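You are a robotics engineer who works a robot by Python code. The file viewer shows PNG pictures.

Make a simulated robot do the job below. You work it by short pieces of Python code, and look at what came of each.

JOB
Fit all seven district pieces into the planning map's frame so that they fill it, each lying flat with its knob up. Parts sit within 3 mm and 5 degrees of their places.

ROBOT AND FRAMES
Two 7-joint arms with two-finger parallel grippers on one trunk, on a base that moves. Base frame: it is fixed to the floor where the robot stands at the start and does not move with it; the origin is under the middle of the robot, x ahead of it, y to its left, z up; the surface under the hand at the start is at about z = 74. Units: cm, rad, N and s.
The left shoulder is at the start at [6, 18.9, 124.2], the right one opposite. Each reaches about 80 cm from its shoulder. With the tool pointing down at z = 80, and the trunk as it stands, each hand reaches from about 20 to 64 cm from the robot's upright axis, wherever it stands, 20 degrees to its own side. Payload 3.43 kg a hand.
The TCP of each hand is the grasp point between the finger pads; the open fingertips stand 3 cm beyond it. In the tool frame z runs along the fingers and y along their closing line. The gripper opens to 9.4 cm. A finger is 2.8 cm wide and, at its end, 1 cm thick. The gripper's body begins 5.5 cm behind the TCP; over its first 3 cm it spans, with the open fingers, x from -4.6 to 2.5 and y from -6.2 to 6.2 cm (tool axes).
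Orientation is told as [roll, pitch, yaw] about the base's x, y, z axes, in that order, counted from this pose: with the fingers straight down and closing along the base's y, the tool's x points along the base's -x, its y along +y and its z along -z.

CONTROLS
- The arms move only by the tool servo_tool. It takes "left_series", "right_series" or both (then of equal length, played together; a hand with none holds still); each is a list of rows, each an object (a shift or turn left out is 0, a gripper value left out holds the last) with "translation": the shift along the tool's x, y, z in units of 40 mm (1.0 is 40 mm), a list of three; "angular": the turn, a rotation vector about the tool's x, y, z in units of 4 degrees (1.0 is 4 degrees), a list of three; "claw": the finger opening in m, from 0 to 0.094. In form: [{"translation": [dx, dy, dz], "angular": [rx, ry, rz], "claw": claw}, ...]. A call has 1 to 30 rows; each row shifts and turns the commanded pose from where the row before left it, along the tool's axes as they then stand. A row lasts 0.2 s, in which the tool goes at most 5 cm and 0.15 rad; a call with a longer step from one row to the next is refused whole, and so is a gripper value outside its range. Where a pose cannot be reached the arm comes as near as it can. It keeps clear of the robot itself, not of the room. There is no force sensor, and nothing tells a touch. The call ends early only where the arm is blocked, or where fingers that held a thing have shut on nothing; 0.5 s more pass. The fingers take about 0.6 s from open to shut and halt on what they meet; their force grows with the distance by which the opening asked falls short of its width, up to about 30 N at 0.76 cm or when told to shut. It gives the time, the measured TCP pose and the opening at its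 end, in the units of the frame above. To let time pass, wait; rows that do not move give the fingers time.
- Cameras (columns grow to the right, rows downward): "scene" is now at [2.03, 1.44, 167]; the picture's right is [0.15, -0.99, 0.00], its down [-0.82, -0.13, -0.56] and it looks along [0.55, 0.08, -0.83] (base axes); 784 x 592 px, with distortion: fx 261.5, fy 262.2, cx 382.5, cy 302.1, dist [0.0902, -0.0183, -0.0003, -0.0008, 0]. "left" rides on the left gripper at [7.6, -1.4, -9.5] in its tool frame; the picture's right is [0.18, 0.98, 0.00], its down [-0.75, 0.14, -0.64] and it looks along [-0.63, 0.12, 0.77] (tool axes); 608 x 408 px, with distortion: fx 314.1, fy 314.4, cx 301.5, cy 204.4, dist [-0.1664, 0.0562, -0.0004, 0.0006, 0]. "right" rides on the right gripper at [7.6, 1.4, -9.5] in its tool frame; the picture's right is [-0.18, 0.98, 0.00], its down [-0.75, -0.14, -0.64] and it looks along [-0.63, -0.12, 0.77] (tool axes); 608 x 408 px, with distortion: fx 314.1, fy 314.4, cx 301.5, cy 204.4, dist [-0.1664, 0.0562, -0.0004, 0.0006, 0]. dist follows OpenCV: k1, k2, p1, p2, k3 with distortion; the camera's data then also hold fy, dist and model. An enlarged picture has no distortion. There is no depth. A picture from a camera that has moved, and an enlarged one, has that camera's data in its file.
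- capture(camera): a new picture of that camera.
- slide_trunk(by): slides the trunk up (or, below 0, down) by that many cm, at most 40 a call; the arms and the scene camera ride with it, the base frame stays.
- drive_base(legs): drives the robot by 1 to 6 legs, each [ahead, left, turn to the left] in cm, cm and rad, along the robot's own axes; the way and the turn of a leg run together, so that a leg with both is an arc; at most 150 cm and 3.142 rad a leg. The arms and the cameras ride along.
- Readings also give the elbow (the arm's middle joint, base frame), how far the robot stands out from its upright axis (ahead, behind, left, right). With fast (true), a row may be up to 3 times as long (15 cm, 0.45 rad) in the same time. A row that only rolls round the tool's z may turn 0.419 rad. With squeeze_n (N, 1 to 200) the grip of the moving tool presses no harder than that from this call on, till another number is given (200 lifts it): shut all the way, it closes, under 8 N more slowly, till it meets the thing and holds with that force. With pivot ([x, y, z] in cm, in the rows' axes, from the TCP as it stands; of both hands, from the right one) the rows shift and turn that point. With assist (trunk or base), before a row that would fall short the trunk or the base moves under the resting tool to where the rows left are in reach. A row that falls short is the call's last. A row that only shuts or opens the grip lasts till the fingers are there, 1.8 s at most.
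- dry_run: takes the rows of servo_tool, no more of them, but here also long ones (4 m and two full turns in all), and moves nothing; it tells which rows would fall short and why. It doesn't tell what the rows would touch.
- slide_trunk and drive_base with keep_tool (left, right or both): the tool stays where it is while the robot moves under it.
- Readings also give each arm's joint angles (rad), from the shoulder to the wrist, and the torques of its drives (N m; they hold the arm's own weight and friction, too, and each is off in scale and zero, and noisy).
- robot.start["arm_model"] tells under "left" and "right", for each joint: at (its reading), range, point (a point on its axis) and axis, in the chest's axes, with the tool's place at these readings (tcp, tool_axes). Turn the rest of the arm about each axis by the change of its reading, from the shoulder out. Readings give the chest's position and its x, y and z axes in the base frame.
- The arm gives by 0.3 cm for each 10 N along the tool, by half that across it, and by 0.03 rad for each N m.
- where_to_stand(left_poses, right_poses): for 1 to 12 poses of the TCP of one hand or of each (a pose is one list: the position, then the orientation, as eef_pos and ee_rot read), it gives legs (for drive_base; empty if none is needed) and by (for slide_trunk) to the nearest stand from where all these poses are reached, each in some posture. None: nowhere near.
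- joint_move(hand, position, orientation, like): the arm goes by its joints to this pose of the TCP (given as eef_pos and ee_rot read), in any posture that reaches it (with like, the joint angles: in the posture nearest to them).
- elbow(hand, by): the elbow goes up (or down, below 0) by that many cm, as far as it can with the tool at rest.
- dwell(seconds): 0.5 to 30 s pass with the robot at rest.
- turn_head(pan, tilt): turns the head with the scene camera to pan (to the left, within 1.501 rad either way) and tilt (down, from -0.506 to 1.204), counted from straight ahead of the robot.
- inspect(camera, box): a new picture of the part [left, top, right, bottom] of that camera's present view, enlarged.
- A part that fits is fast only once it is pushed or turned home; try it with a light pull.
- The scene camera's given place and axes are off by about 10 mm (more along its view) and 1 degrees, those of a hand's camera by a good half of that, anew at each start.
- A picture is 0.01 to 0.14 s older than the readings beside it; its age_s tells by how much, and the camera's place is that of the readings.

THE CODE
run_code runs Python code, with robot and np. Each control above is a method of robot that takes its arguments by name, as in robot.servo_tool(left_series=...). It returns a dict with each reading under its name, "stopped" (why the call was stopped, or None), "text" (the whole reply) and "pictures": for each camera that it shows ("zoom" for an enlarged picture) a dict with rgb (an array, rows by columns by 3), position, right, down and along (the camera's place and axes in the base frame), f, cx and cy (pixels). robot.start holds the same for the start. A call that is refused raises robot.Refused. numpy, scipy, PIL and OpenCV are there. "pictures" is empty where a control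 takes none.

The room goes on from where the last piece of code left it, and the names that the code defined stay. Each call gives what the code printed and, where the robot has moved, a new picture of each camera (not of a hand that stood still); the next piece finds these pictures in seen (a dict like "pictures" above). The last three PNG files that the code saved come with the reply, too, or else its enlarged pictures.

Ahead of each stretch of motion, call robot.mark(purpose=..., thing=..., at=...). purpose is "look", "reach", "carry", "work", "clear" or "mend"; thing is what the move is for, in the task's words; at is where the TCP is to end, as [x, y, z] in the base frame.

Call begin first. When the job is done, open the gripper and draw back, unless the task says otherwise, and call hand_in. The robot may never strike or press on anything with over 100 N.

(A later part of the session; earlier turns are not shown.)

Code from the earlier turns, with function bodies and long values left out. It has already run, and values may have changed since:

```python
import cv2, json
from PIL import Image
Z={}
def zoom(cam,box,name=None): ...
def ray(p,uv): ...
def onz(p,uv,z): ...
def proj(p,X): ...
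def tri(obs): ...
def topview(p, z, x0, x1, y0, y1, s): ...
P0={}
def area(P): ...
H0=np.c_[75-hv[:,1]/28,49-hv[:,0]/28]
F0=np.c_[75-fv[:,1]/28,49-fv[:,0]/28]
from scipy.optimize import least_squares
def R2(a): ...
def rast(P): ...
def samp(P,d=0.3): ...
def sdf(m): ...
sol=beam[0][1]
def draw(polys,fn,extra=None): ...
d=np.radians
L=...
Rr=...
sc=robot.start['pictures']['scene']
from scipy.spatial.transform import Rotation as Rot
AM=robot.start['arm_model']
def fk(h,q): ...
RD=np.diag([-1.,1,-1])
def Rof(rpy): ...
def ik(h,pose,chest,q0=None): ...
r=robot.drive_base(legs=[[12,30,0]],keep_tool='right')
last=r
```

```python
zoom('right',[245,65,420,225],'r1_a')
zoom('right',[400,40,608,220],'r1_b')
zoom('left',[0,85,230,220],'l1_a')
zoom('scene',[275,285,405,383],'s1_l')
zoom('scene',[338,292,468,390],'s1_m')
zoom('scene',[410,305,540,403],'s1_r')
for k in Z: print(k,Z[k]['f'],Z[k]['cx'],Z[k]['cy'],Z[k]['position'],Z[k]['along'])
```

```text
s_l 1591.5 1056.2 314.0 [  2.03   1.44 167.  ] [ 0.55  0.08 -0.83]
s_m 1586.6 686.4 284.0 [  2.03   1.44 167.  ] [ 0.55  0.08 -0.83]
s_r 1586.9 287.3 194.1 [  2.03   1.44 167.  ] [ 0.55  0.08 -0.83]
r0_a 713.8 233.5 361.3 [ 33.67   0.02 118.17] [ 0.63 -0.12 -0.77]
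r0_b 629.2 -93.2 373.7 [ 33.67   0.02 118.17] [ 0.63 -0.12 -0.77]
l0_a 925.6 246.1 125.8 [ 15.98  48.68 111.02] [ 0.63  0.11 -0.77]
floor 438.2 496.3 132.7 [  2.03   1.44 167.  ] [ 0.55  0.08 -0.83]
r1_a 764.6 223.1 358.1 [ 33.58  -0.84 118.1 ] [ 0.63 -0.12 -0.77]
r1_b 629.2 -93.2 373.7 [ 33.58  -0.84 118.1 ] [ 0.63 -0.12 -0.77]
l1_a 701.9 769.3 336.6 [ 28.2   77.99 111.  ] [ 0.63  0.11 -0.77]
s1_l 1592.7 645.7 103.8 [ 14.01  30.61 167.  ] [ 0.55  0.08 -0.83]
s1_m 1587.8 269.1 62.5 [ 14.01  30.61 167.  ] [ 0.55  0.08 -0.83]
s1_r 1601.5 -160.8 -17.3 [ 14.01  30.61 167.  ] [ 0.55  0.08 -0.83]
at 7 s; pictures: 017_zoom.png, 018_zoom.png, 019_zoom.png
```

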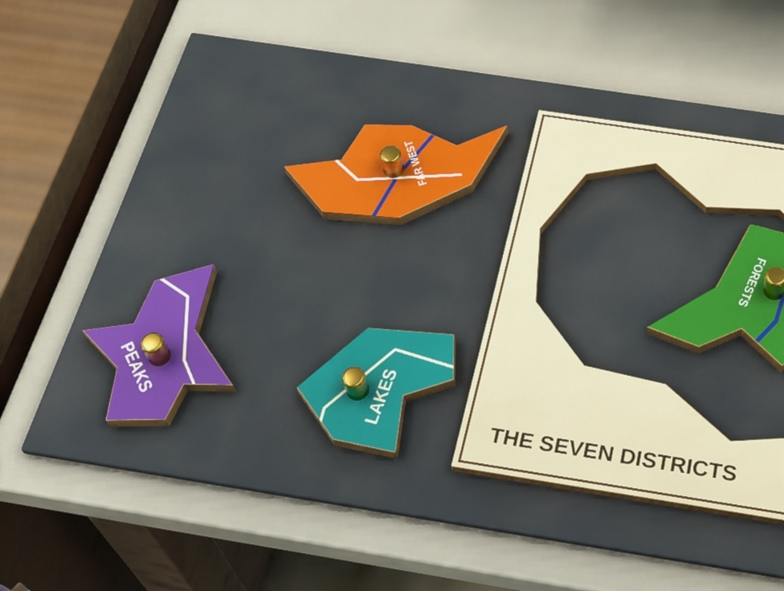

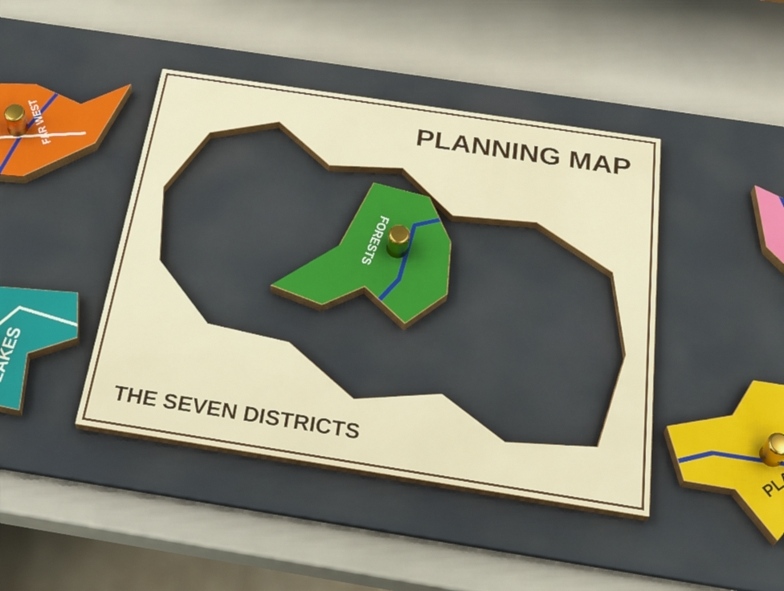

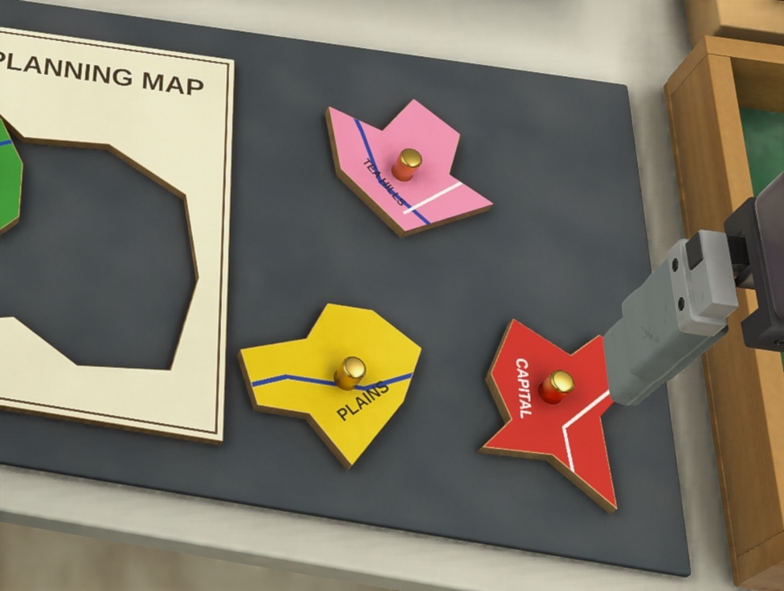

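```python
for n,a,b in [('c1',(228,107),(163,69)),('c2',(676,168),(661,139)),('c3',(608,483),(649,516)),('c4',(98,404),(76,424)),('gtip',(296,290),(271,286)),('gknob',(412,243),(399,234))]:
    print(n,tri([(Z['s_m'],a),(Z['s1_m'],b)]))
print('teal knob',tri([(Z['s_l'],(380,355)),(Z['s1_l'],(354,376))]))
print('yel knob',tri([(Z['s_r'],(328,329)),(Z['s1_r'],(354,367))]))
def camR(p):
    R=np.c_[p['right'],p['down'],p['along']]; u,_,v=np.linalg.svd(R); return u@v
def adj(p,m=None,w=None):
    # m: correction in camera axes (t,rotvec); w: correction in base axes about the camera centre
    R=camR(p); t=np.array(p['position'],float)
    if m is not None: t=t+R@m[:3]; R=R@Rot.from_rotvec(m[3:]).as_matrix()
    if w is not None: t=t+w[:3]; R=Rot.from_rotvec(w[3:]).as_matrix()@R
    q=dict(p); q.update(position=t,right=R[:,0],down=R[:,1],along=R[:,2]); return q
def P3(P,z): return np.c_[P,np.full(len(P),z)]
def iscol(k,c):
    hsv=cv2.cvtColor(np.clip(c,0,255).astype(np.uint8).reshape(-1,1,3),cv2.COLOR_RGB2HSV).reshape(-1,3).astype(float)
    h=hsv[:,0]*2;s=hsv[:,1]/255;v=hsv[:,2]
    if k in('H','F'): return (s<0.25)&(v>185)
    h0,dh,s0,v0={'purple':(275,22,.3,100),'teal':(176,18,.45,100),'orange':(27,13,.62,165),'green':(118,28,.42,85),'yellow':(52,10,.55,150),'red':(2,14,.58,130),'pink':(330,28,.18,165)}[k]
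    return (np.abs((h-h0+180)%360-180)<dh)&(s>s0)&(v>v0)
def edges(p,V,k,rng=8,step=4,margin=0.25):
    img=p['rgb'].astype(np.float32); Hh,W=img.shape[:2]
    uvV=proj(p,V); sg=np.sign(area(uvV))*(-1 if k=='H' else 1)
    out=[]; ss=np.arange(-rng-6,rng+5.01,0.5)
    for i in range(len(V)):
        a,b=V[i],V[(i+1)%len(V)]; Ln=np.linalg.norm(b-a)
        ts=np.linspace(margin/Ln,1-margin/Ln,400); X=a+(b-a)*ts[:,None]
        cz=(X-p['position'])@p['along']; ok=(cz>3)&(cz/np.linalg.norm(X-p['position'],axis=1)>0.55)
        if ok.sum()<2: continue
        X=X[ok]; uv=proj(p,X)
        ok=(uv[:,0]>rng+7)&(uv[:,0]<W-rng-8)&(uv[:,1]>rng+7)&(uv[:,1]<Hh-rng-8)
        if ok.sum()<2: continue
        X=X[ok];uv=uv[ok]; cl=np.r_[0,np.cumsum(np.linalg.norm(np.diff(uv,axis=0),axis=1))]
        idx=np.unique(np.searchsorted(cl,np.arange(0,cl[-1],step)))
        if len(idx)==0: continue
        X=X[idx];uv=uv[idx]
        e=(b-a)/Ln; tg=proj(p,X+e*0.05)-uv; tg/=np.linalg.norm(tg,axis=1,keepdims=True)
        o3=np.array([e[1],-e[0],0])*np.sign(area(V[:,:2]))*(-1 if k=='H' else 1)
        n=np.c_[tg[:,1],-tg[:,0]]; n*=np.sign(np.sum(n*(proj(p,X+o3*0.05)-uv),1))[:,None]
        pr=0
        for o in (-1,0,1):
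            g=(uv[:,None]+n[:,None]*ss[None,:,None]+tg[:,None]*o).astype(np.float32)
            pr=pr+cv2.remap(img,g[...,0],g[...,1],cv2.INTER_LINEAR)/3
        M=iscol(k,pr.reshape(-1,3)).reshape(pr.shape[:2])
        for j in range(len(uv)):
            m=M[j]
            c=[q for q in range(10,len(ss)-8) if m[q] and not m[q+1] and m[q-9:q].all() and m[q+1:q+8].sum()<=1]
            if not c: continue
            q=min(c,key=lambda q:abs(ss[q]))
            cin=pr[j,q-10:q-5].mean(0); co=pr[j,q+4:q+8].mean(0); dv=co-cin
            if np.linalg.norm(dv)<35: continue
            f=(pr[j,q-6:q+6]-cin)@dv/(dv@dv)
            w=np.where((f[:-1]<.5)&(f[1:]>=.5))[0]
            if len(w)==0: continue
            w=w[0]; s=ss[q-6+w]+0.5*(0.5-f[w])/(f[w+1]-f[w])
            out.append((i,*(uv[j]+n[j]*s)))
    return np.array(out).reshape(-1,3)
def eres(p,V,E):
    # angular distance of measured rays from the edges' planes, in px
    if len(E)==0: return np.zeros(0)
    i=E[:,0].astype(int); A=V-p['position']; N=np.cross(A,np.roll(A,-1,0)); N/=np.linalg.norm(N,axis=1,keepdims=True)
    return np.sum(ray(p,E[:,1:])*N[i],1)*p['f']
def overlay(p,items,fn=None,s=1):
    im=cv2.resize(p['rgb'],None,fx=s,fy=s,interpolation=cv2.INTER_CUBIC)
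    for V,E in items:
        X=samp(V,0.1); cz=(X-p['position'])@p['along']; X=X[cz/np.linalg.norm(X-p['position'],axis=1)>0.55]
        if len(X):
          for u in (proj(p,X)+.5)*s-.5:
            if 0<=u[0]<im.shape[1]-1 and 0<=u[1]<im.shape[0]-1: im[int(round(u[1])),int(round(u[0]))]=(255,0,255)
        if E is not None:
            for u in (E[:,1:]+.5)*s-.5: cv2.circle(im,(int(round(u[0])),int(round(u[1]))),1,(0,255,255),-1)
    if fn: Image.fromarray(im).save(fn)
    return im
```

```text
c1 (array([72.82, 46.73, 75.91]), [0.03, 0.03])
c2 (array([72.09, 12.77, 76.08]), [0.02, 0.02])
c3 (array([46.34, 13.15, 76.08]), [0.06, 0.06])
c4 (array([46.78, 47.08, 76.4 ]), [0.06, 0.06])
gtip (array([57.55, 36.93, 76.17]), [0.05, 0.05])
gknob (array([61.27, 29.38, 78.22]), [0.02, 0.02])
teal knob (array([50.7 , 53.77, 78.41]), [0.02, 0.02])
yel knob (array([50.93,  6.17, 78.26]), [0.02, 0.02])
at 7 s; pictures: none, as the robot has not moved
```

```python
from scipy.interpolate import PchipInterpolator
def pose(h,r=None):
    r=last if r is None else r
    return np.array(r[h+'_eef_pos'],float),Rof(r[h+'_ee_rot'])
def mkrows(p0,R0,wps,R1,claw=None,c0=None,vmax=3.8,wmax=0.125,nmin=2,rspan=(0,1),cspan=(0,1),rnd=3.0):
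    pts=[np.array(p0,float)]+[np.array(w,float) for w in wps]
    path=[pts[0]]
    for a,b,c in zip(pts[:-2],pts[1:-1],pts[2:]):
        la,lc=np.linalg.norm(a-b),np.linalg.norm(c-b)
        A=b+(a-b)/la*min(rnd,la*.5); C=b+(c-b)/lc*min(rnd,lc*.5)
        for t in np.linspace(0,1,12): path.append((1-t)**2*A+2*t*(1-t)*b+t*t*C)
    path.append(pts[-1]); path=np.array(path)
    cl=np.r_[0,np.cumsum(np.linalg.norm(np.diff(path,axis=0),axis=1)+1e-9)]
    rv=Rot.from_matrix(R1@R0.T).as_rotvec()
    for n in range(nmin,31):
        t=(np.arange(n)+.5)/n; v=np.minimum(1,np.minimum(t,1-t)/0.28); s=np.r_[0,np.cumsum(v)/v.sum()]
        Pp=np.c_[[np.interp(s*cl[-1],cl,path[:,i]) for i in range(3)]].T
        u=np.clip((s-rspan[0])/(rspan[1]-rspan[0]),0,1)
        if np.linalg.norm(np.diff(Pp,axis=0),axis=1).max()<=vmax and np.diff(u).max()*np.linalg.norm(rv)<=wmax: break
    Rs=[Rot.from_rotvec(rv*x).as_matrix()@R0 for x in u]
    rows=[]
    for i in range(n):
        row={'translation':(Rs[i].T@(Pp[i+1]-Pp[i])/4).tolist(),'angular':(np.degrees(Rot.from_matrix(Rs[i].T@Rs[i+1]).as_rotvec())/4).tolist()}
        if claw is not None and s[i+1]>=cspan[0]: row['claw']=claw
        rows.append(row)
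    return rows
CMD={h:pose(h) for h in ('left','right')}
LOG=[]
def go(h,wps,R1,claw=None,sq=None,**kw):
    global last
    p0,R0=CMD[h]
    rows=mkrows(p0,R0,wps,R1,claw,**kw)
    a={h+'_series':rows}
    if sq: a['squeeze_n']=sq
    r=robot.servo_tool(**a); last=r; CMD[h]=(np.array(wps[-1],float),R1)
    p,R=pose(h); LOG.append((h,CMD[h],r[h+'_eef_pos'],r[h+'_ee_rot']))
    print(len(rows),'rows; stopped',r['stopped'],'t',r['t'],'pos',p,'err',p-CMD[h][0],'rot err deg',np.degrees(Rot.from_matrix(R@R1.T).as_rotvec()),'open',r[h+'_opening'],'chest',r['chest position'])
    return r
def Ry(deg): return Rof([0,0,np.radians(deg)])
robot.mark(purpose='reach',thing='green district piece (Forests)',at=[61.6,29.6,78.8])
r=go('left',[[60.5,31,91]],Ry(-45),claw=0.04,cspan=(0.3,1))
print(r['text'])
```

```text
21 rows; stopped None t 12.1 pos [60.48 31.06 90.96] err [-0.02  0.06 -0.04] rot err deg [0.2  0.28 0.08] open 4.03 chest [12.26, 29.27, 124.19]
t: 12.1
left_eef_pos: [60.48, 31.06, 90.96]
left_ee_rot: [-0.001, 0.006, -0.784]
left_opening: 4.03
left_joint angles: [-0.38, 0.96, 0.386, 1.279, -0.002, 0.518, -0.401]
left_joint torques: [0.31, -13.4, -9.31, -1.59, -0.21, 0.13, -0.19]
left_elbow: [45.42, 37.36, 133.69]
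right_eef_pos: [41.37, -2.16, 108.62]
right_ee_rot: [-0.001, 0.002, -0.003]
right_opening: 9.38
right_joint angles: [0.494, 0.108, 0.372, 2.241, -0.003, 0.421, -0.492]
right_joint torques: [-0.08, -7.68, -6.58, -3.32, -0.21, -0.13, 0.02]
right_elbow: [28.69, 4.49, 152.43]
left joints allow a turn about the tool's z of: [2.618, -3.316]
trunk travel left (down, up): [-81.4, 17.6]
robot x, y, heading: [12.15, 29.28, -0.008]
stands out: [53.8, 24.9, 27.3, 37.7]
chest position: [12.26, 29.27, 124.19]
chest axes: [[1.0, -0.0032, -0.0016], [0.0032, 1.0, 0.0009], [0.0016, -0.0009, 1.0]]
head pan, tilt: [0.152, 0.979]
at 12 s; pictures: scene, left
```

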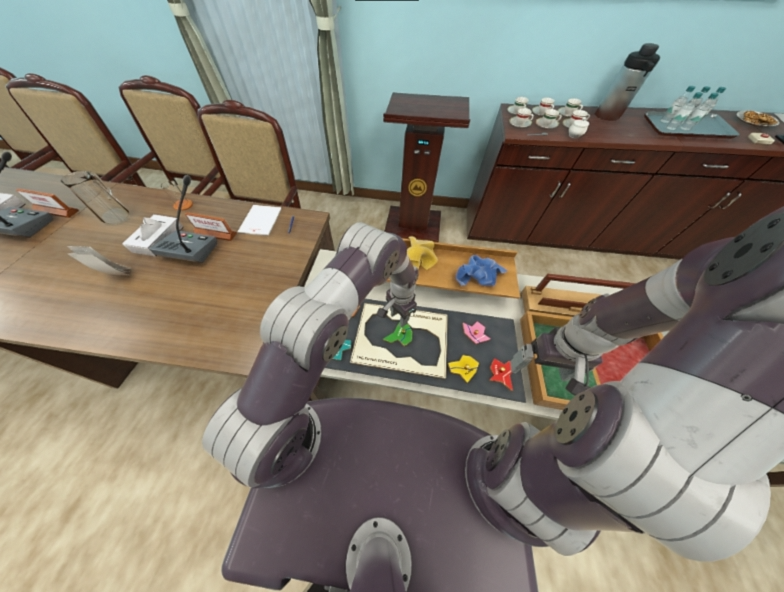

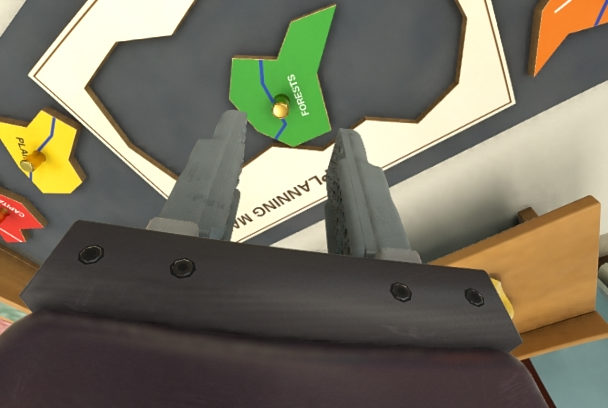

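```python
Z['l2_full']=seen['left']
zoom('scene',[338,270,468,368],'s2_m')
zoom('left',[0,0,250,200],'l2_a')
zoom('left',[330,0,608,190],'l2_c')
zoom('left',[170,0,410,161],'l2_b')
TP={'l2':pose('left')}
```

```text
at 12 s; pictures: 023_zoom.png, 024_zoom.png, 025_zoom.png
```

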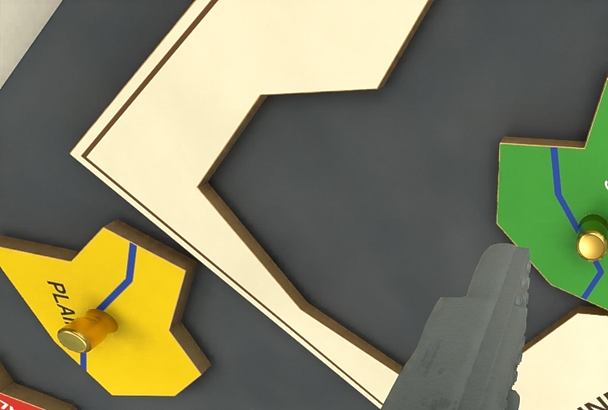

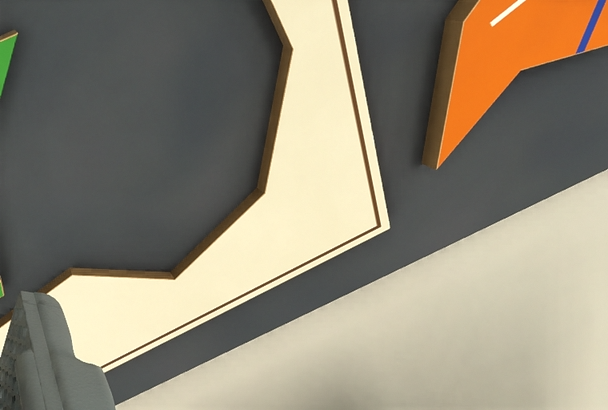

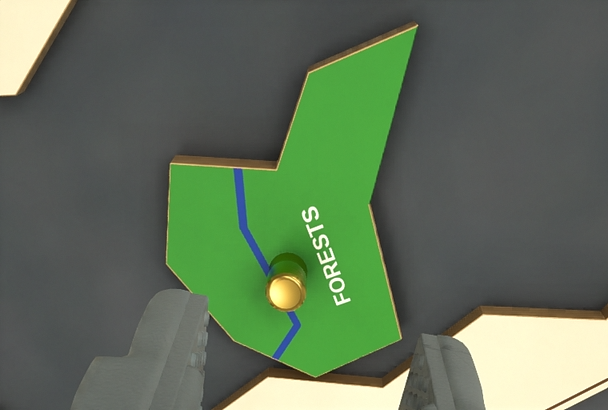

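```python
a=zoom('left',[220,45,321,113],'l2_d')
b=zoom('left',[240,85,341,153],'l2_e')
c=zoom('left',[200,95,400,229],'l2_f')
Image.fromarray(cv2.resize(a['rgb'],None,fx=2,fy=2,interpolation=cv2.INTER_CUBIC)).save('t1.png')
Image.fromarray(cv2.resize(b['rgb'],None,fx=2,fy=2,interpolation=cv2.INTER_CUBIC)).save('t2.png')
Image.fromarray(cv2.resize(c['rgb'],None,fx=2,fy=2,interpolation=cv2.INTER_CUBIC)).save('t3.png')
```

```text
at 12 s; pictures: t1.png, t2.png, t3.png
```

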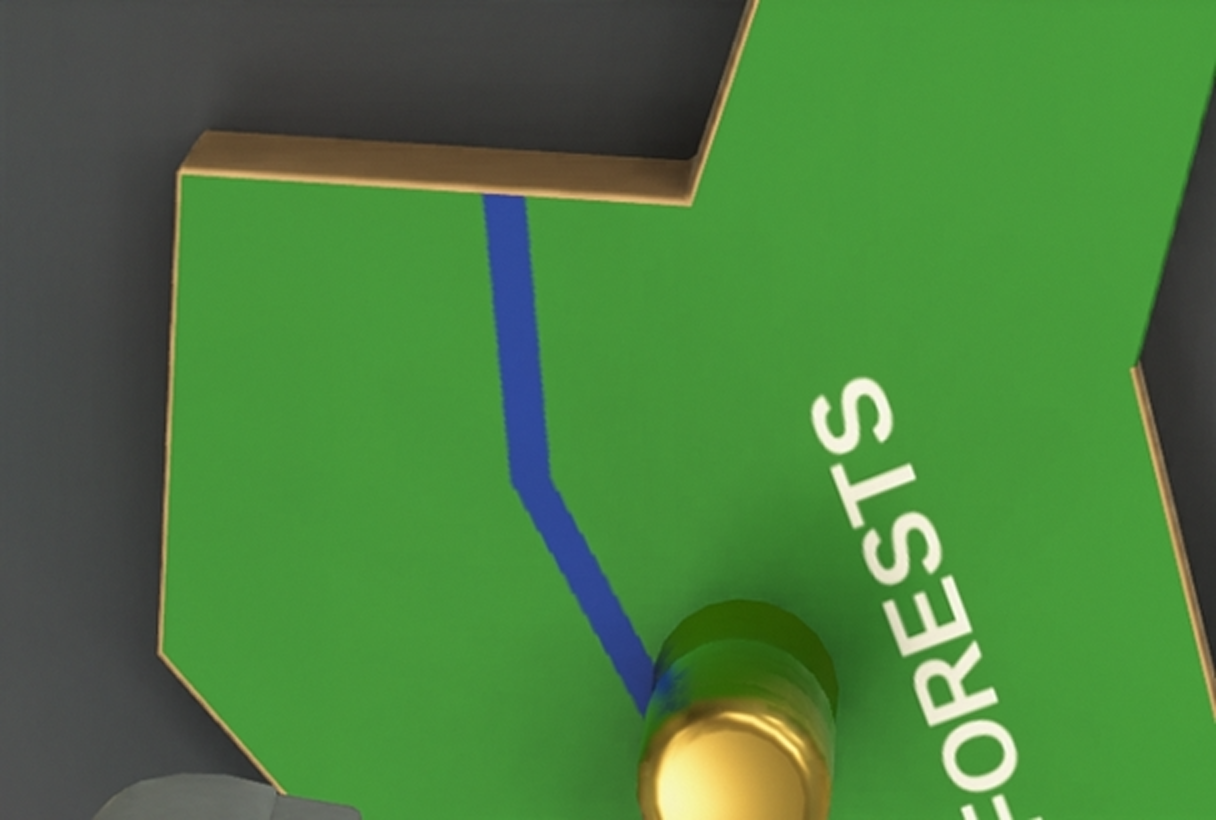

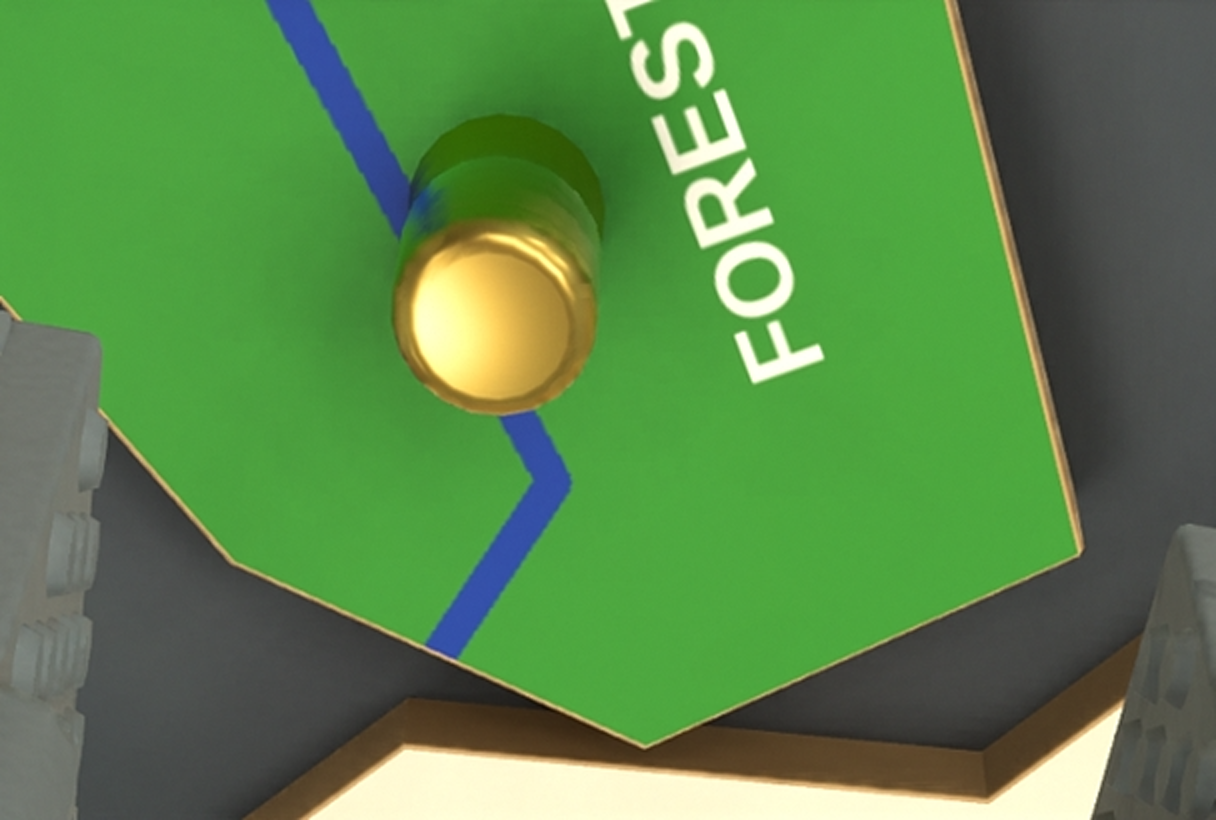

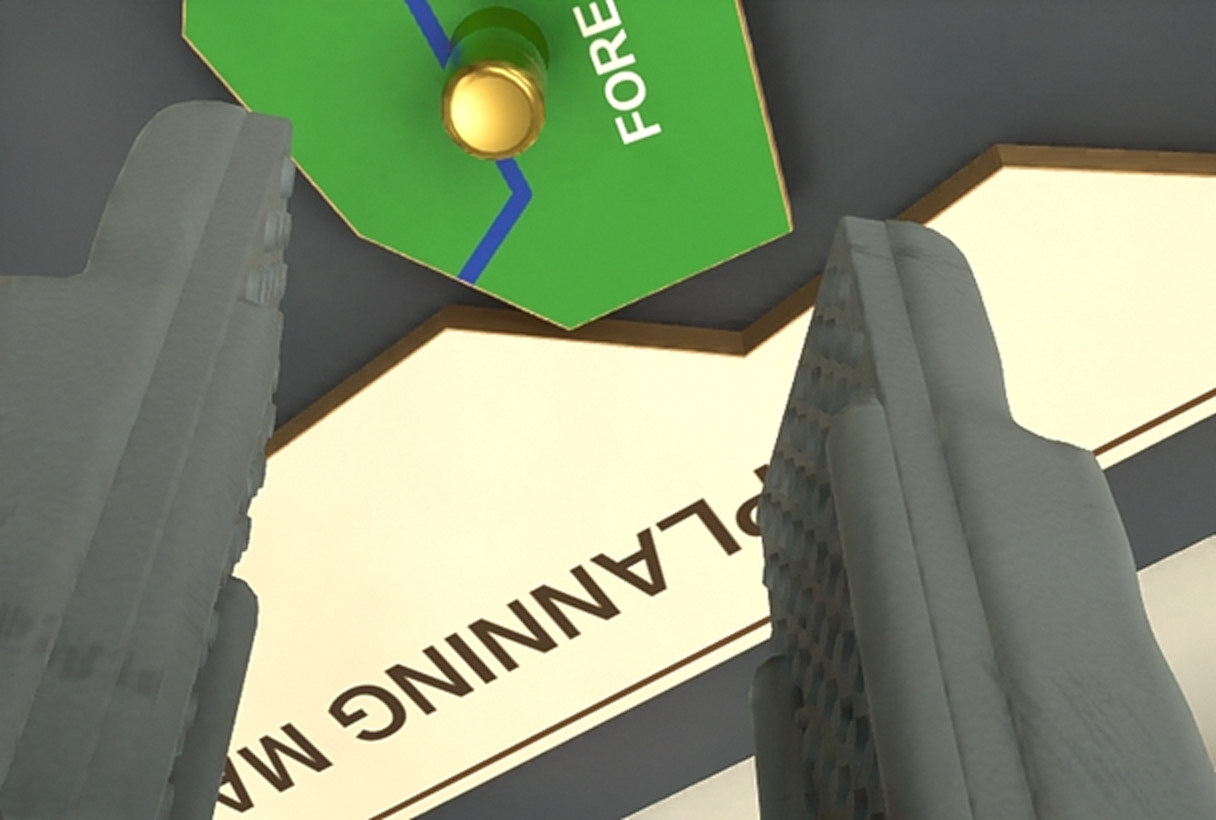

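```python
W={k:P0[k].copy() for k in P0}; W['H']=H0.copy(); W['F']=F0.copy()
ZT={'p':75.0,'f':75.0}
def V3(k): return P3(W[k],ZT['f' if k in 'HF' else 'p'])
MNT={c:np.zeros(6) for c in('scene','left','right')}
SH={}
def cam(s,p): return adj(p,MNT[SH[s]['cam']],SH[s]['w'])
def align(s,rngs=(28,18,10,6,4),prior=(1.0,0.02),verbose=True):
    S_=SH[s]
    for rg in rngs:
        Es=[(p,k,edges(cam(s,p),V3(k),k,rng=rg,step=5)) for p in S_['pics'] for k in S_['keys']]
        Es=[e for e in Es if len(e[2])]
        def f(w):
            return np.concatenate([eres(adj(p,MNT[S_['cam']],w),V3(k),E) for p,k,E in Es]+[w[:3]/prior[0],w[3:]/prior[1]])
        so=least_squares(f,S_['w'],loss='cauchy',f_scale=max(rg/5,0.7),x_scale=[1,1,1,.02,.02,.02]); S_['w']=so.x
    if verbose: print(s,'n',len(so.fun),'med',np.median(np.abs(so.fun)).round(2),'w',so.x[:3],np.degrees(so.x[3:]))
    return Es
def addshot(s,c,pics,keys): SH[s]={'cam':c,'pics':pics,'keys':list(keys),'w':np.zeros(6)}
allk=list(W)
nop=[k for k in allk if k!='pink']
addshot('s0','scene',[Z['s_l'],Z['s_m'],Z['s_r']],nop)
addshot('s1','scene',[Z['s1_l'],Z['s1_m'],Z['s1_r']],nop)
addshot('r0','right',[Z['r0_a'],Z['r0_b']],nop)
addshot('r1','right',[Z['r1_a'],Z['r1_b']],nop)
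addshot('l0','left',[Z['l0_a']],nop)
addshot('l1','left',[Z['l1_a']],nop)
addshot('l2','left',[Z[k] for k in('l2_a','l2_b','l2_c')],nop)
def seed(s,p,uv,X): SH[s]['w'][:2]=X[:2]-onz(p,uv,75)[0][:2]
seed('r0',Z['r0_a'],(498,31),W['F'][2]); SH['r1']['w']=SH['r0']['w'].copy()
seed('l0',Z['l0_a'],(77,128),W['F'][3]); SH['l1']['w']=SH['l0']['w'].copy()
seed('l2',Z['l2_b'],(417,25),W['green'][7])
for s in SH: align(s)
ims=[overlay(cam(s,SH[s]['pics'][i]),[(V3(k),None) for k in allk]) for s,i in(('r0',0),('r1',1),('l0',0),('l1',0),('l2',0),('l2',2))]
Image.fromarray(np.vstack([np.hstack(ims[i:i+2]) for i in(0,2,4)])).save('t1.png')
```

```text
s0 n 1198 med 0.17 w [ 0.08 -0.13 -0.08] [0.06 0.02 0.02]
s1 n 1478 med 0.34 w [ 0.65 -0.01  0.32] [0.22 0.29 0.01]
r0 n 653 med 0.28 w [-0.41  0.57 -0.24] [0.24 0.6  0.05]
r1 n 650 med 0.25 w [-0.37  0.63 -0.12] [0.4  0.59 0.01]
l0 n 191 med 0.45 w [-0.32  2.7   1.19] [-0.16  0.46 -0.53]
l1 n 256 med 0.4 w [1.32 3.87 0.41] [-1.13  1.2  -1.18]
l2 n 830 med 0.48 w [1.1  1.13 0.15] [ 0.44  0.61 -0.18]
at 12 s; pictures: t1.png
```

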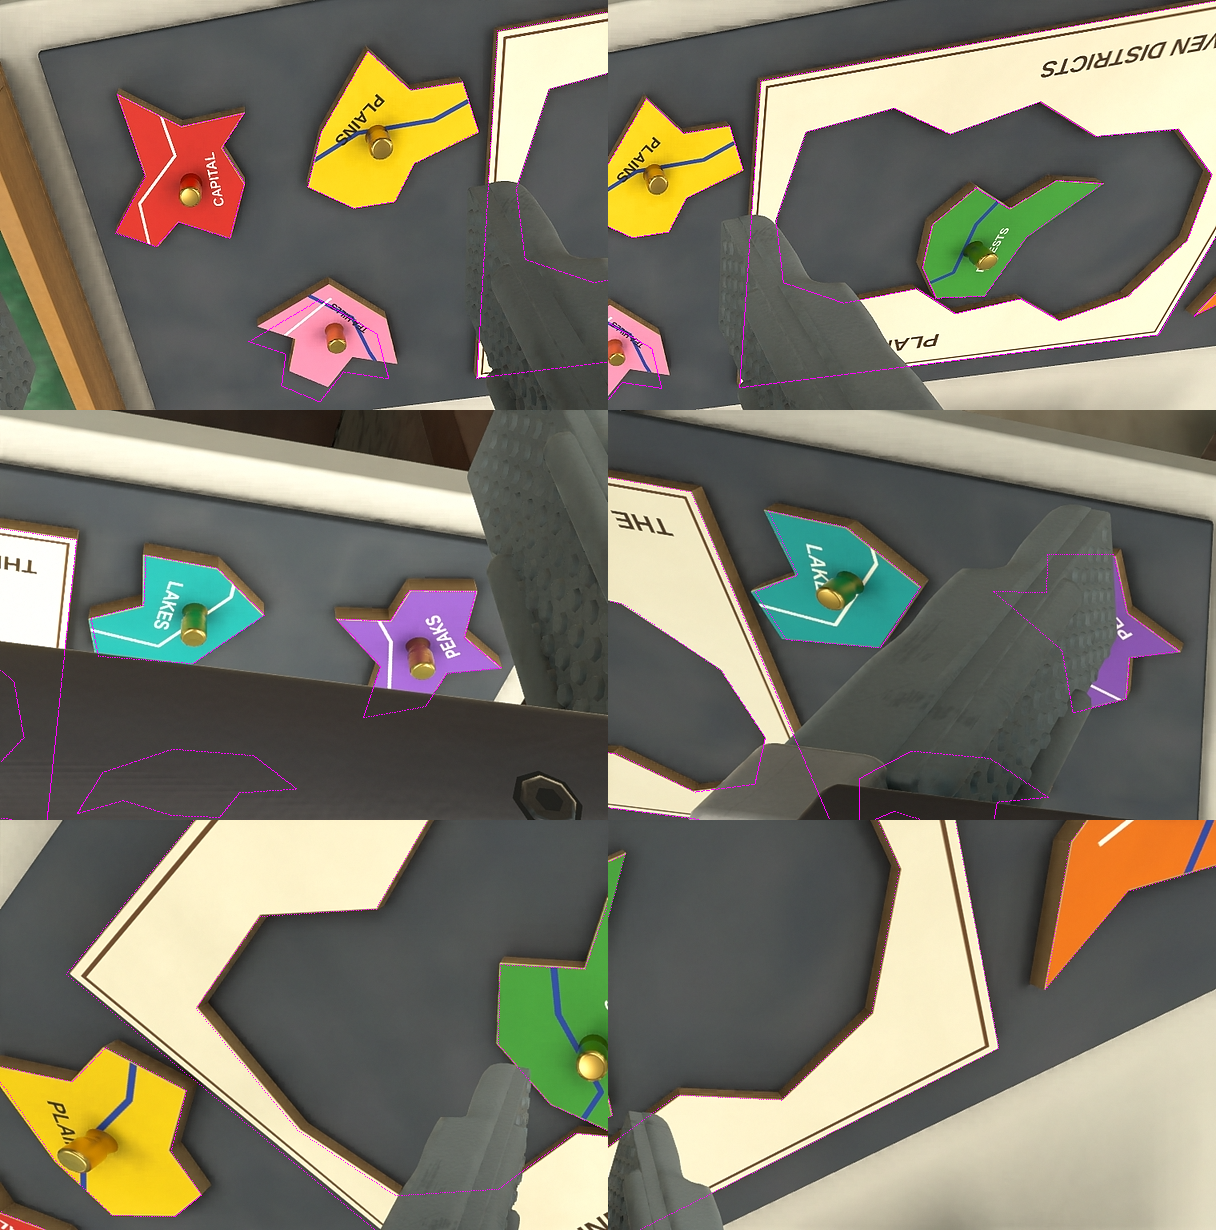

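```python
W['pink']=onz(cam('r0',Z['r0_a']),proj(Z['r0_a'],P3(P0['pink'],75)),75)[:,:2]
for s in SH: SH[s]['keys']=list(allk)
def camray(p,uv):
    q=dict(p); q.update(right=np.array([1.,0,0]),down=np.array([0,1.,0]),along=np.array([0,0,1.])); return ray(q,uv)
def compress(pc,V,E,k,maxoff=4):
    # fit a line to each edge's points, keep two rays per edge
    out=[]
    if len(E)==0: return out
    res=eres(pc,V,E)
    for i in np.unique(E[:,0]).astype(int):
        m=E[:,0]==i; rr=res[m]; d=camray(pc,E[m,1:]); u=d[:,:2]/d[:,2:]*pc['f']
        g=np.abs(rr-np.median(rr))<2.0
        if g.sum()<4 or abs(np.median(rr))>maxoff: continue
        for it in range(3):
            c=u[g].mean(0); _,_,vt=np.linalg.svd(u[g]-c); e=(u-c)@vt[1]; g2=np.abs(e)<max(0.5,2.5*np.median(np.abs(e[g])))
            if g2.sum()<4: break
            g=g2
        if np.std(e[g])>0.7: continue
        sd=np.std((u[g]-c)@vt[0]); sig=np.sqrt(0.45**2+0.6**2/(g.sum()/2))
        for sg in(-1,1):
            q=np.r_[(c+sg*sd*vt[0])/pc['f'],1]; nq=np.linalg.norm(q); q/=nq
            dist=np.linalg.norm((V[i]+V[(i+1)%len(V)])/2-pc['position'])
            out.append((k,i,q,1/np.hypot(sig/pc['f']/nq,0.008/dist)))
    return out
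def measure(s,rng=5):
    S_=SH[s]; S_['obs']=[]
    for p in S_['pics']:
        pc=cam(s,p)
        for k in S_['keys']: S_['obs']+=compress(pc,V3(k),edges(pc,V3(k),k,rng=rng,step=3),k,maxoff=rng)
ODO=np.zeros(3)
def BA(verbose=True,zprior=(75.1,0.8)):
    ks=list(W); off=dict(zip(ks,np.r_[0,np.cumsum([len(W[k]) for k in ks])])); nv=sum(len(W[k]) for k in ks)
    ss=list(SH); cs=list(MNT)
    si=[];ia=[];ib=[];D=[];wt=[]
    for j,s in enumerate(ss):
        for k,i,q,w in SH[s]['obs']:
            si.append(j);ia.append(off[k]+i);ib.append(off[k]+(i+1)%len(W[k]));D.append(q);wt.append(w)
    si,ia,ib,D,wt=map(np.array,(si,ia,ib,D,wt))
    isf=np.concatenate([np.full(len(W[k]),k in 'HF') for k in ks])
    R0=np.array([camR(SH[s]['pics'][0]) for s in ss]); t0=np.array([SH[s]['pics'][0]['position'] for s in ss]); ci=np.array([cs.index(SH[s]['cam']) for s in ss])
    msig=np.array([[.7,.7,1.3,.012,.012,.012],[.4,.4,.6,.007,.007,.007],[.4,.4,.6,.007,.007,.007]])
    wsig=np.array([([.3,.3,.1,.002,.002,.004] if s in('s0','r0','l0') else [.05,.05,.05,.0015,.0015,.0015]) for s in ss])
    x0=np.r_[np.vstack([W[k] for k in ks]).ravel(),ZT['p'],ZT['f'],np.ravel([MNT[c] for c in cs]),np.ravel([SH[s]['w'] for s in ss])]
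    def un(x): return x[:2*nv].reshape(-1,2),x[2*nv],x[2*nv+1],x[2*nv+2:2*nv+20].reshape(3,6),x[2*nv+20:].reshape(-1,6)
    def f(x):
        v,zp,zf,m,w=un(x); V=np.c_[v,np.where(isf,zf,zp)]
        t=t0+np.einsum('nij,nj->ni',R0,m[ci,:3])+w[:,:3]
        R=Rot.from_rotvec(w[:,3:].copy()).as_matrix()@R0@Rot.from_rotvec(m[ci,3:]).as_matrix()
        N=np.cross(V[ia]-t[si],V[ib]-t[si]); N/=np.linalg.norm(N,axis=1,keepdims=True)
        e=np.sum(np.einsum('nij,nj->ni',R[si],D)*N,1)*wt
        return np.r_[e,(m/msig).ravel(),(w/wsig).ravel(),(zp-zprior[0])/zprior[1],(x[:2*nv]-x0[:2*nv])/30]
    x=x0.copy(); ne=len(si)
    for it in range(10):
        r=f(x); J=np.array([(f(x+1e-6*np.eye(1,len(x),i)[0])-r)/1e-6 for i in range(len(x))]).T
        ww=np.ones(len(r)); ww[:ne]=1/np.sqrt(1+(r[:ne]/(2.0 if it>2 else 10))**2)
        A=J*ww[:,None]; dx=-np.linalg.solve(A.T@A,A.T@(r*ww)); x=x+dx
        if it>4 and np.abs(dx).max()<2e-3: break
    C=np.sqrt(np.diag(np.linalg.inv(A.T@A))); v,zp,zf,m,w=un(x); sv,szp,szf,sm,sw=un(C); r=f(x)
    for k in ks: W[k]=v[off[k]:off[k]+len(W[k])].copy()
    ZT['p'],ZT['f']=zp,zf
    for i,c in enumerate(cs): MNT[c]=m[i].copy()
    for i,s in enumerate(ss): SH[s]['w']=w[i].copy()
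    print('zp %.2f+-%.2f zf %.2f'%(zp,szp,zf),'xy sd',sv[off['H']],'frame',W['F'].ravel())
    for i,c in enumerate(cs): print(c,m[i,:3],np.degrees(m[i,3:]),'sd',sm[i,:3],np.degrees(sm[i,3:]))
    if verbose:
        for i,s in list(enumerate(ss))[(-verbose if verbose is not True else 0):]: print(s,(si==i).sum(),'rms',np.sqrt(np.mean(r[:ne][si==i]**2)).round(2),w[i,:3],np.degrees(w[i,3:]))
for it in range(2):
    for s in SH: measure(s)
    BA()
print(area(W['H']),sum(area(W[k]) for k in P0),np.linalg.norm(np.roll(W['F'],-1,0)-W['F'],axis=1))
```

```text
zp 75.72+-0.36 zf 75.53 xy sd [0.31 0.26] frame [73.38 46.15 72.96 12.18 46.98 12.61 47.46 46.58]
scene [0.06 0.83 0.88] [ 0.54  0.32 -0.28] sd [0.19 0.26 0.3 ] [0.11 0.14 0.17]
left [0.48 0.5  0.  ] [-0.16  0.16  0.13] sd [0.23 0.24 0.32] [0.1  0.13 0.15]
right [ 0.24 -0.5  -0.22] [ 0.11  0.   -0.03] sd [0.19 0.24 0.29] [0.11 0.14 0.16]
s0 242 rms 0.24 [-0.04 -0.06  0.03] [ 0.03 -0.01  0.01]
s1 250 rms 0.24 [-0.    0.   -0.01] [-0.02 -0.   -0.  ]
r0 136 rms 0.26 [-0.01 -0.09 -0.09] [-0.08  0.04  0.05]
r1 132 rms 0.26 [-0.01  0.01  0.02] [ 0.05 -0.01 -0.01]
l0 36 rms 0.98 [-0.12  0.22  0.03] [ 0.04 -0.05  0.  ]
l1 36 rms 0.2 [-0.01 -0.01  0.02] [-0.05  0.02 -0.01]
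l2 96 rms 0.53 [ 0.02 -0.   -0.02] [ 0.03 -0.03  0.01]
zp 75.73+-0.36 zf 75.54 xy sd [0.31 0.26] frame [73.38 46.14 72.97 12.16 46.98 12.61 47.46 46.57]
scene [0.06 0.85 0.88] [ 0.55  0.33 -0.28] sd [0.19 0.26 0.3 ] [0.11 0.14 0.17]
left [0.48 0.49 0.  ] [-0.17  0.15  0.13] sd [0.23 0.24 0.32] [0.1  0.13 0.15]
right [ 0.24 -0.5  -0.23] [ 0.11 -0.01 -0.03] sd [0.19 0.24 0.29] [0.11 0.14 0.16]
s0 240 rms 0.25 [-0.04 -0.06  0.03] [ 0.03 -0.01  0.01]
s1 250 rms 0.25 [-0.    0.   -0.01] [-0.02 -0.   -0.  ]
r0 134 rms 0.24 [-0.01 -0.09 -0.09] [-0.08  0.04  0.05]
r1 132 rms 0.25 [-0.01  0.01  0.02] [ 0.05 -0.02 -0.01]
l0 36 rms 1.04 [-0.11  0.22  0.03] [ 0.04 -0.05  0.01]
l1 36 rms 0.22 [-0.01 -0.01  0.02] [-0.05  0.03 -0.01]
l2 96 rms 0.58 [ 0.02 -0.   -0.02] [ 0.02 -0.03  0.01]
-401.56590810457794 -385.20358562660226 [33.98 25.99 33.96 25.93]
at 12 s; pictures: none, as the robot has not moved
```

```python
def crop(p,c,h=30,s=8):
    M=np.array([[1/s,0,c[0]-h],[0,1/s,c[1]-h]],float)
    im=cv2.warpAffine(p['rgb'],M,(2*h*s,2*h*s),flags=cv2.INTER_CUBIC|cv2.WARP_INVERSE_MAP)
    return im
sl=robot.start['pictures']['left']
ims=[crop(Z['l1_a'],(490,110)),crop(Z['l2_f'],(130,70)),crop(sl,(400,150),15,16),crop(Z['l2_f'],(440,125)),crop(sl,(180,110),15,16),crop(Z['l2_full'],(345,138),15,16)]
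Image.fromarray(np.vstack([np.hstack(ims[i:i+2]) for i in(0,2,4)])).save('t1.png')
```

```text
at 12 s; pictures: t1.png
```

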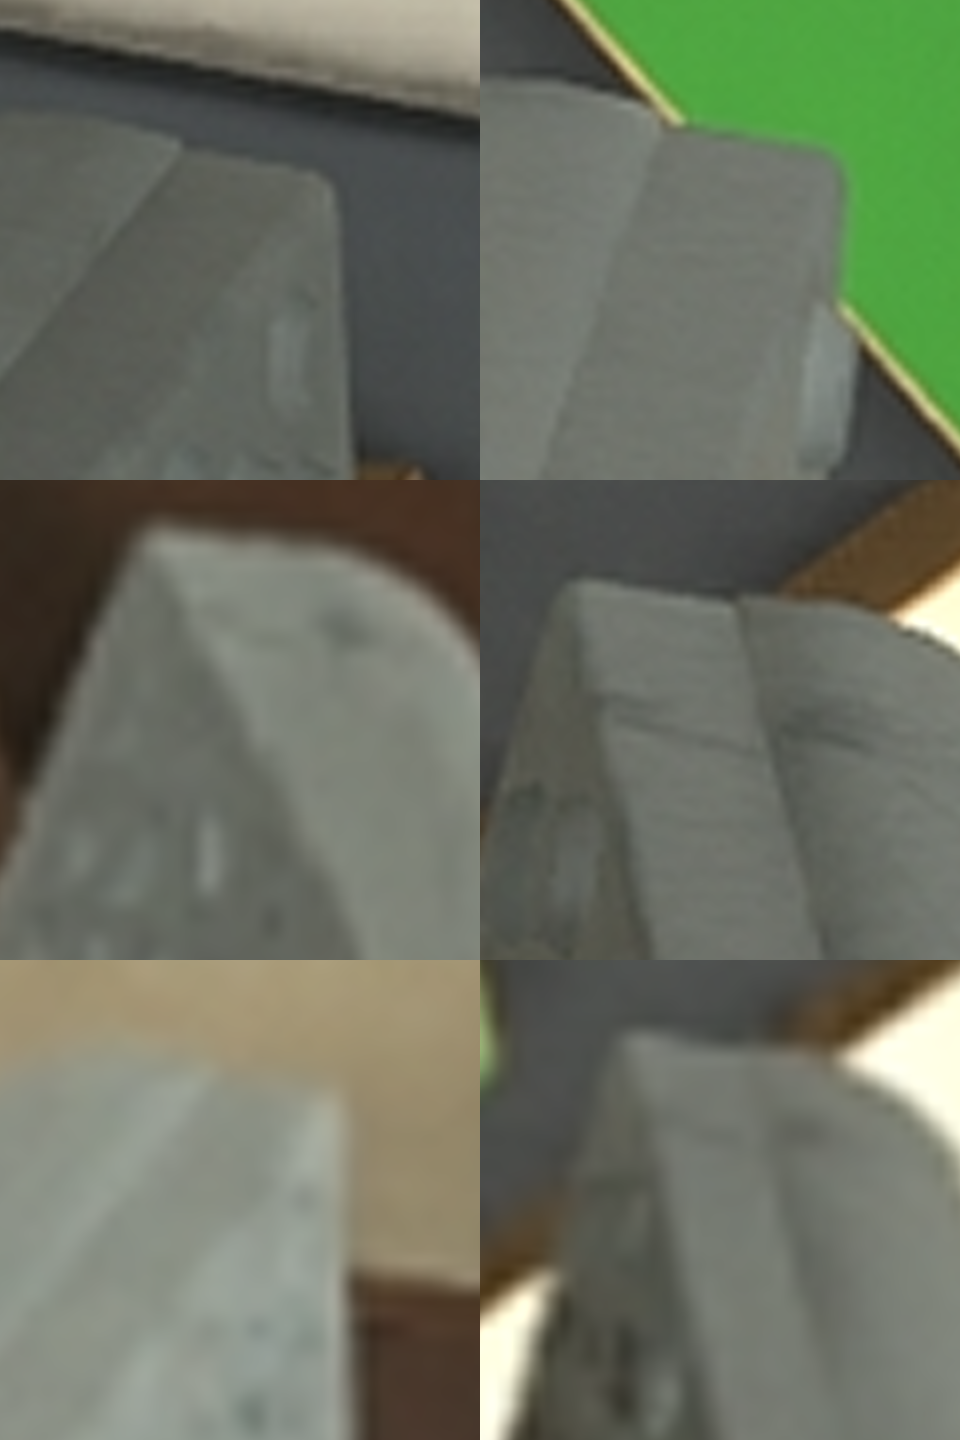

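```python
tp,tR=TP['l2']; pc=Z['l2_b']
CT={'left':(tR.T@(pc['position']-tp),tR.T@camR(pc))}
print(CT['left'][0],CT['left'][1].round(4).tolist())
for h in('left','right'):
    a,b=pose(h,robot.start); pc=robot.start['pictures'][h]; print(b.T@(pc['position']-a),(b.T@camR(pc)).round(4).tolist())
    if h=='right': CT[h]=(b.T@(pc['position']-a),b.T@camR(pc))
def intool(h,p,dy=0,m=None):
    q=dict(p); t,R=CT[h]; q.update(position=t+[0,dy,0],right=R[:,0],down=R[:,1],along=R[:,2]); return adj(q,MNT[h] if m is None else m)
A1=(460+330/8,80+178/8);A2=(100+(840-480)/8,40+157/8)
S1=(460+183/8,80+146/8);S2=(100+(667-480)/8,40+124/8)
B1=(385+145/16,135+(524-480)/16);B2=(410+(572-480)/8,95+(580-480)/8);B2n=(330+(624-480)/16,123+(1033-960)/16)
print(tri([(intool('left',Z['l1_a'],9.39/2),A1),(intool('left',Z['l2_f'],4.03/2),A2)]))
print(tri([(intool('left',Z['l1_a'],9.39/2),S1),(intool('left',Z['l2_f'],4.03/2),S2)]))
print(tri([(intool('left',sl,-9.39/2),B1),(intool('left',Z['l2_f'],-4.03/2),B2)]))
print(tri([(intool('left',sl,-9.39/2),B1),(intool('left',Z['l2_full'],-4.03/2),B2n)]))
print(onz(intool('left',Z['l2_f']),[A2,B2],3),onz(intool('left',Z['l1_a']),A1,3),onz(intool('left',sl),B1,3))
pe=cam('l2',Z['l2_e'])
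print('knob top',tri([(pe,(494/2,315/2)),(cam('s1',Z['s1_m']),(399,234)),(cam('s0',Z['s_m']),(412,243)),(cam('r0',Z['r0_b']),(367,263))]))
print(onz(pe,[(393/2,312/2),(598/2,315/2)],77.7), onz(pe,[(410/2,205/2),(605/2,208/2),(507/2,114/2)],ZT['p']))
def centroid(P):
    Q=np.roll(P,-1,0); c=P[:,0]*Q[:,1]-Q[:,0]*P[:,1]; return ((P+Q)*c[:,None]).sum(0)/(3*c.sum())
print({k:centroid(W[k]) for k in P0})
# thickness
pd=cam('l2',Z['l2_d']); X=onz(pd,(179/2,172/2),ZT['p'])[0]
print([(t,proj(pd,X-[0,0,t])[0]*2) for t in(.8,.9,1.0,1.1)],'seen 205,131')
X=onz(pe,(989/2,801/2),ZT['f'])[0]
print([(t,proj(pe,X-[0,0,t])[0]*2) for t in(.6,.7,.8,.9)],'seen 983,751')
```

```text
[ 7.71 -1.43 -9.61] [[0.1826, -0.7534, -0.6317], [0.9832, 0.1391, 0.1182], [-0.0012, -0.6426, 0.7662]]
[ 7.67 -1.46 -9.55] [[0.1827, -0.7545, -0.6304], [0.9832, 0.1416, 0.1155], [0.0021, -0.6409, 0.7676]]
[ 7.72  1.24 -9.55] [[-0.1837, -0.7537, -0.631], [0.983, -0.1425, -0.1159], [-0.0025, -0.6415, 0.7671]]
(array([ 1.45, -0.15,  3.03]), [0.0, 0.0])
(array([ 1.5 , -0.46,  2.94]), [0.01, 0.01])
(array([1.38, 0.05, 3.19]), [0.01, 0.01])
(array([1.44, 0.  , 3.07]), [0.0, 0.0])
[[ 1.46 -2.16  3.  ]
 [ 1.46  2.03  3.  ]] [[ 1.47 -4.84  3.  ]] [[1.47 4.67 3.  ]]
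knob top (array([61.93, 28.8 , 77.61]), [0.02, 0.02, 0.02, 0.02])
[[61.5  28.31 77.7 ]
 [62.29 29.42 77.7 ]] [[61.53 28.27 75.73]
 [62.33 29.4  75.73]
 [61.4  29.22 75.73]]
{'purple': array([52.21, 65.95]), 'teal': array([52.01, 52.11]), 'orange': array([67.01, 54.7 ]), 'green': array([61.4 , 29.57]), 'yellow': array([51.97,  5.99]), 'red': array([52.38, -6.79]), 'pink': array([66.6 ,  1.41])}
[(0.8, array([198.55, 141.42])), (0.9, array([200.93, 137.71])), (1.0, array([203.29, 134.02])), (1.1, array([205.63, 130.36]))] seen 205,131
[(0.6, array([984.69, 763.48])), (0.7, array([983.98, 757.34])), (0.8, array([983.28, 751.23])), (0.9, array([982.58, 745.16]))] seen 983,751
at 12 s; pictures: none, as the robot has not moved
```

```python
SHP={k:W[k]-centroid(W[k]) for k in P0}
def kab(A,B):
    a,b=A.mean(0),B.mean(0); M=(A-a).T@(B-b); an=np.arctan2(M[0,1]-M[1,0],M[0,0]+M[1,1]); return an,b-R2(an)@a
aH,tH=kab(H0,W['H'])
TG={}
for k,(a,t) in sol.items():
    Q=(P0[k]@R2(a).T+t)@R2(aH).T+tH; an,tt=kab(SHP[k],Q); TG[k]=np.r_[tt,an]
def put(k,x): return SHP[k]@R2(x[2]).T+x[:2]
pk=list(P0)
polys={k:put(k,TG[k]) for k in pk}; polys['H']=W['H'][::-1]
PAIRS=[]
for i,k in enumerate(pk):
    for l in pk[i+1:]+['H']:
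        A,B=polys[k],polys[l]
        for a in range(len(A)):
            for b in range(len(B)):
                if np.linalg.norm(A[a]-B[(b+1)%len(B)])<.9 and np.linalg.norm(A[(a+1)%len(A)]-B[b])<.9: PAIRS.append((k,a,l,b))
print(len(PAIRS))
def gaps(polys,pairs):
    out=[]
    for k,a,l,b in pairs:
        A,B=polys[k],polys[l]; e=B[(b+1)%len(B)]-B[b]; n=np.array([-e[1],e[0]])/np.linalg.norm(e)
        out.append([(A[a]-B[b])@n,(A[(a+1)%len(A)]-B[b])@n])
    return np.array(out)
isH=np.array([p[2]=='H' for p in PAIRS])
def layout(show=False):
    global GAP
    for k in pk: SHP[k]=W[k]-centroid(W[k])
    def f(x):
        polys={k:put(k,x[3*i:3*i+3]) for i,k in enumerate(pk)}; polys['H']=W['H'][::-1]
        return (gaps(polys,PAIRS)-np.where(isH,x[-1],x[-2])[:,None]).ravel()
    s=least_squares(f,np.r_[np.ravel([TG[k] for k in pk]),.1,.1],loss='soft_l1',f_scale=.03)
    for i,k in enumerate(pk): TG[k]=s.x[3*i:3*i+3]
    GAP=s.x[-2:]
    print('gaps piece-piece, piece-frame (mm)',s.x[-2:]*10,'rms',np.std(s.fun)*10,'max',np.abs(s.fun).max()*10)
    if show:
        for p,g in zip(PAIRS,s.fun.reshape(-1,2)): print(p,(g+s.x[-1 if p[2]=='H' else -2])*10)
        for k in pk: print(k,TG[k][:2],np.degrees(TG[k][2]))
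layout(True)
draw({**{k:put(k,TG[k]) for k in pk},'H':W['H']},'sol.png')
```

```text
39
gaps piece-piece, piece-frame (mm) [0.98 1.03] rms 0.10455406237328206 max 0.37163620729353863
('purple', 7, 'orange', 2) [1.02 0.93]
('purple', 8, 'orange', 1) [0.93 0.98]
('purple', 9, 'orange', 0) [0.99 0.98]
('purple', 5, 'green', 3) [0.94 0.94]
('purple', 6, 'green', 2) [1.07 0.97]
('purple', 2, 'red', 2) [0.96 1.03]
('purple', 3, 'red', 1) [1.02 0.95]
('purple', 4, 'red', 0) [0.94 0.84]
('purple', 0, 'H', 14) [0.92 1.16]
('purple', 1, 'H', 13) [0.97 0.99]
('teal', 5, 'red', 6) [0.82 0.81]
('teal', 6, 'red', 5) [1.17 1.14]
('teal', 2, 'pink', 4) [0.93 0.98]
('teal', 3, 'pink', 3) [1.35 1.19]
('teal', 4, 'pink', 2) [1.11 1.17]
('teal', 0, 'H', 10) [1.15 1.24]
('teal', 1, 'H', 9) [1.1  1.08]
('orange', 3, 'green', 1) [0.97 0.95]
('orange', 4, 'green', 0) [0.95 0.9 ]
('orange', 5, 'H', 2) [0.95 0.96]
('orange', 6, 'H', 1) [0.82 1.03]
('orange', 7, 'H', 0) [1.18 1.11]
('orange', 8, 'H', 15) [0.91 0.91]
('green', 4, 'yellow', 8) [1.05 0.81]
('green', 5, 'yellow', 7) [0.94 0.98]
('green', 6, 'yellow', 6) [0.98 1.09]
('green', 7, 'H', 4) [1.1  1.11]
('green', 8, 'H', 3) [0.94 1.  ]
('yellow', 0, 'red', 9) [0.96 0.87]
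('yellow', 1, 'red', 8) [1.   0.85]
('yellow', 2, 'red', 7) [0.94 0.96]
('yellow', 3, 'pink', 1) [1.03 1.08]
('yellow', 4, 'pink', 0) [0.86 0.94]
('yellow', 5, 'H', 5) [0.98 0.99]
('red', 3, 'H', 12) [0.96 0.93]
('red', 4, 'H', 11) [1.14 1.09]
('pink', 5, 'H', 8) [0.94 0.92]
('pink', 6, 'H', 7) [1.12 1.22]
('pink', 7, 'H', 6) [1.07 1.12]
purple [65.08 33.81] 49.95653926679526
teal [60.52 18.5 ] -84.29266968607716
orange [63.45 40.62] -119.90718414621726
green [57.58 35.05] 103.29276292593937
yellow [56.07 27.12] -41.98879845641248
red [62.73 26.24] 89.90588142562805
pink [54.05 19.23] 50.177214591938686
at 12 s; pictures: sol.png
```

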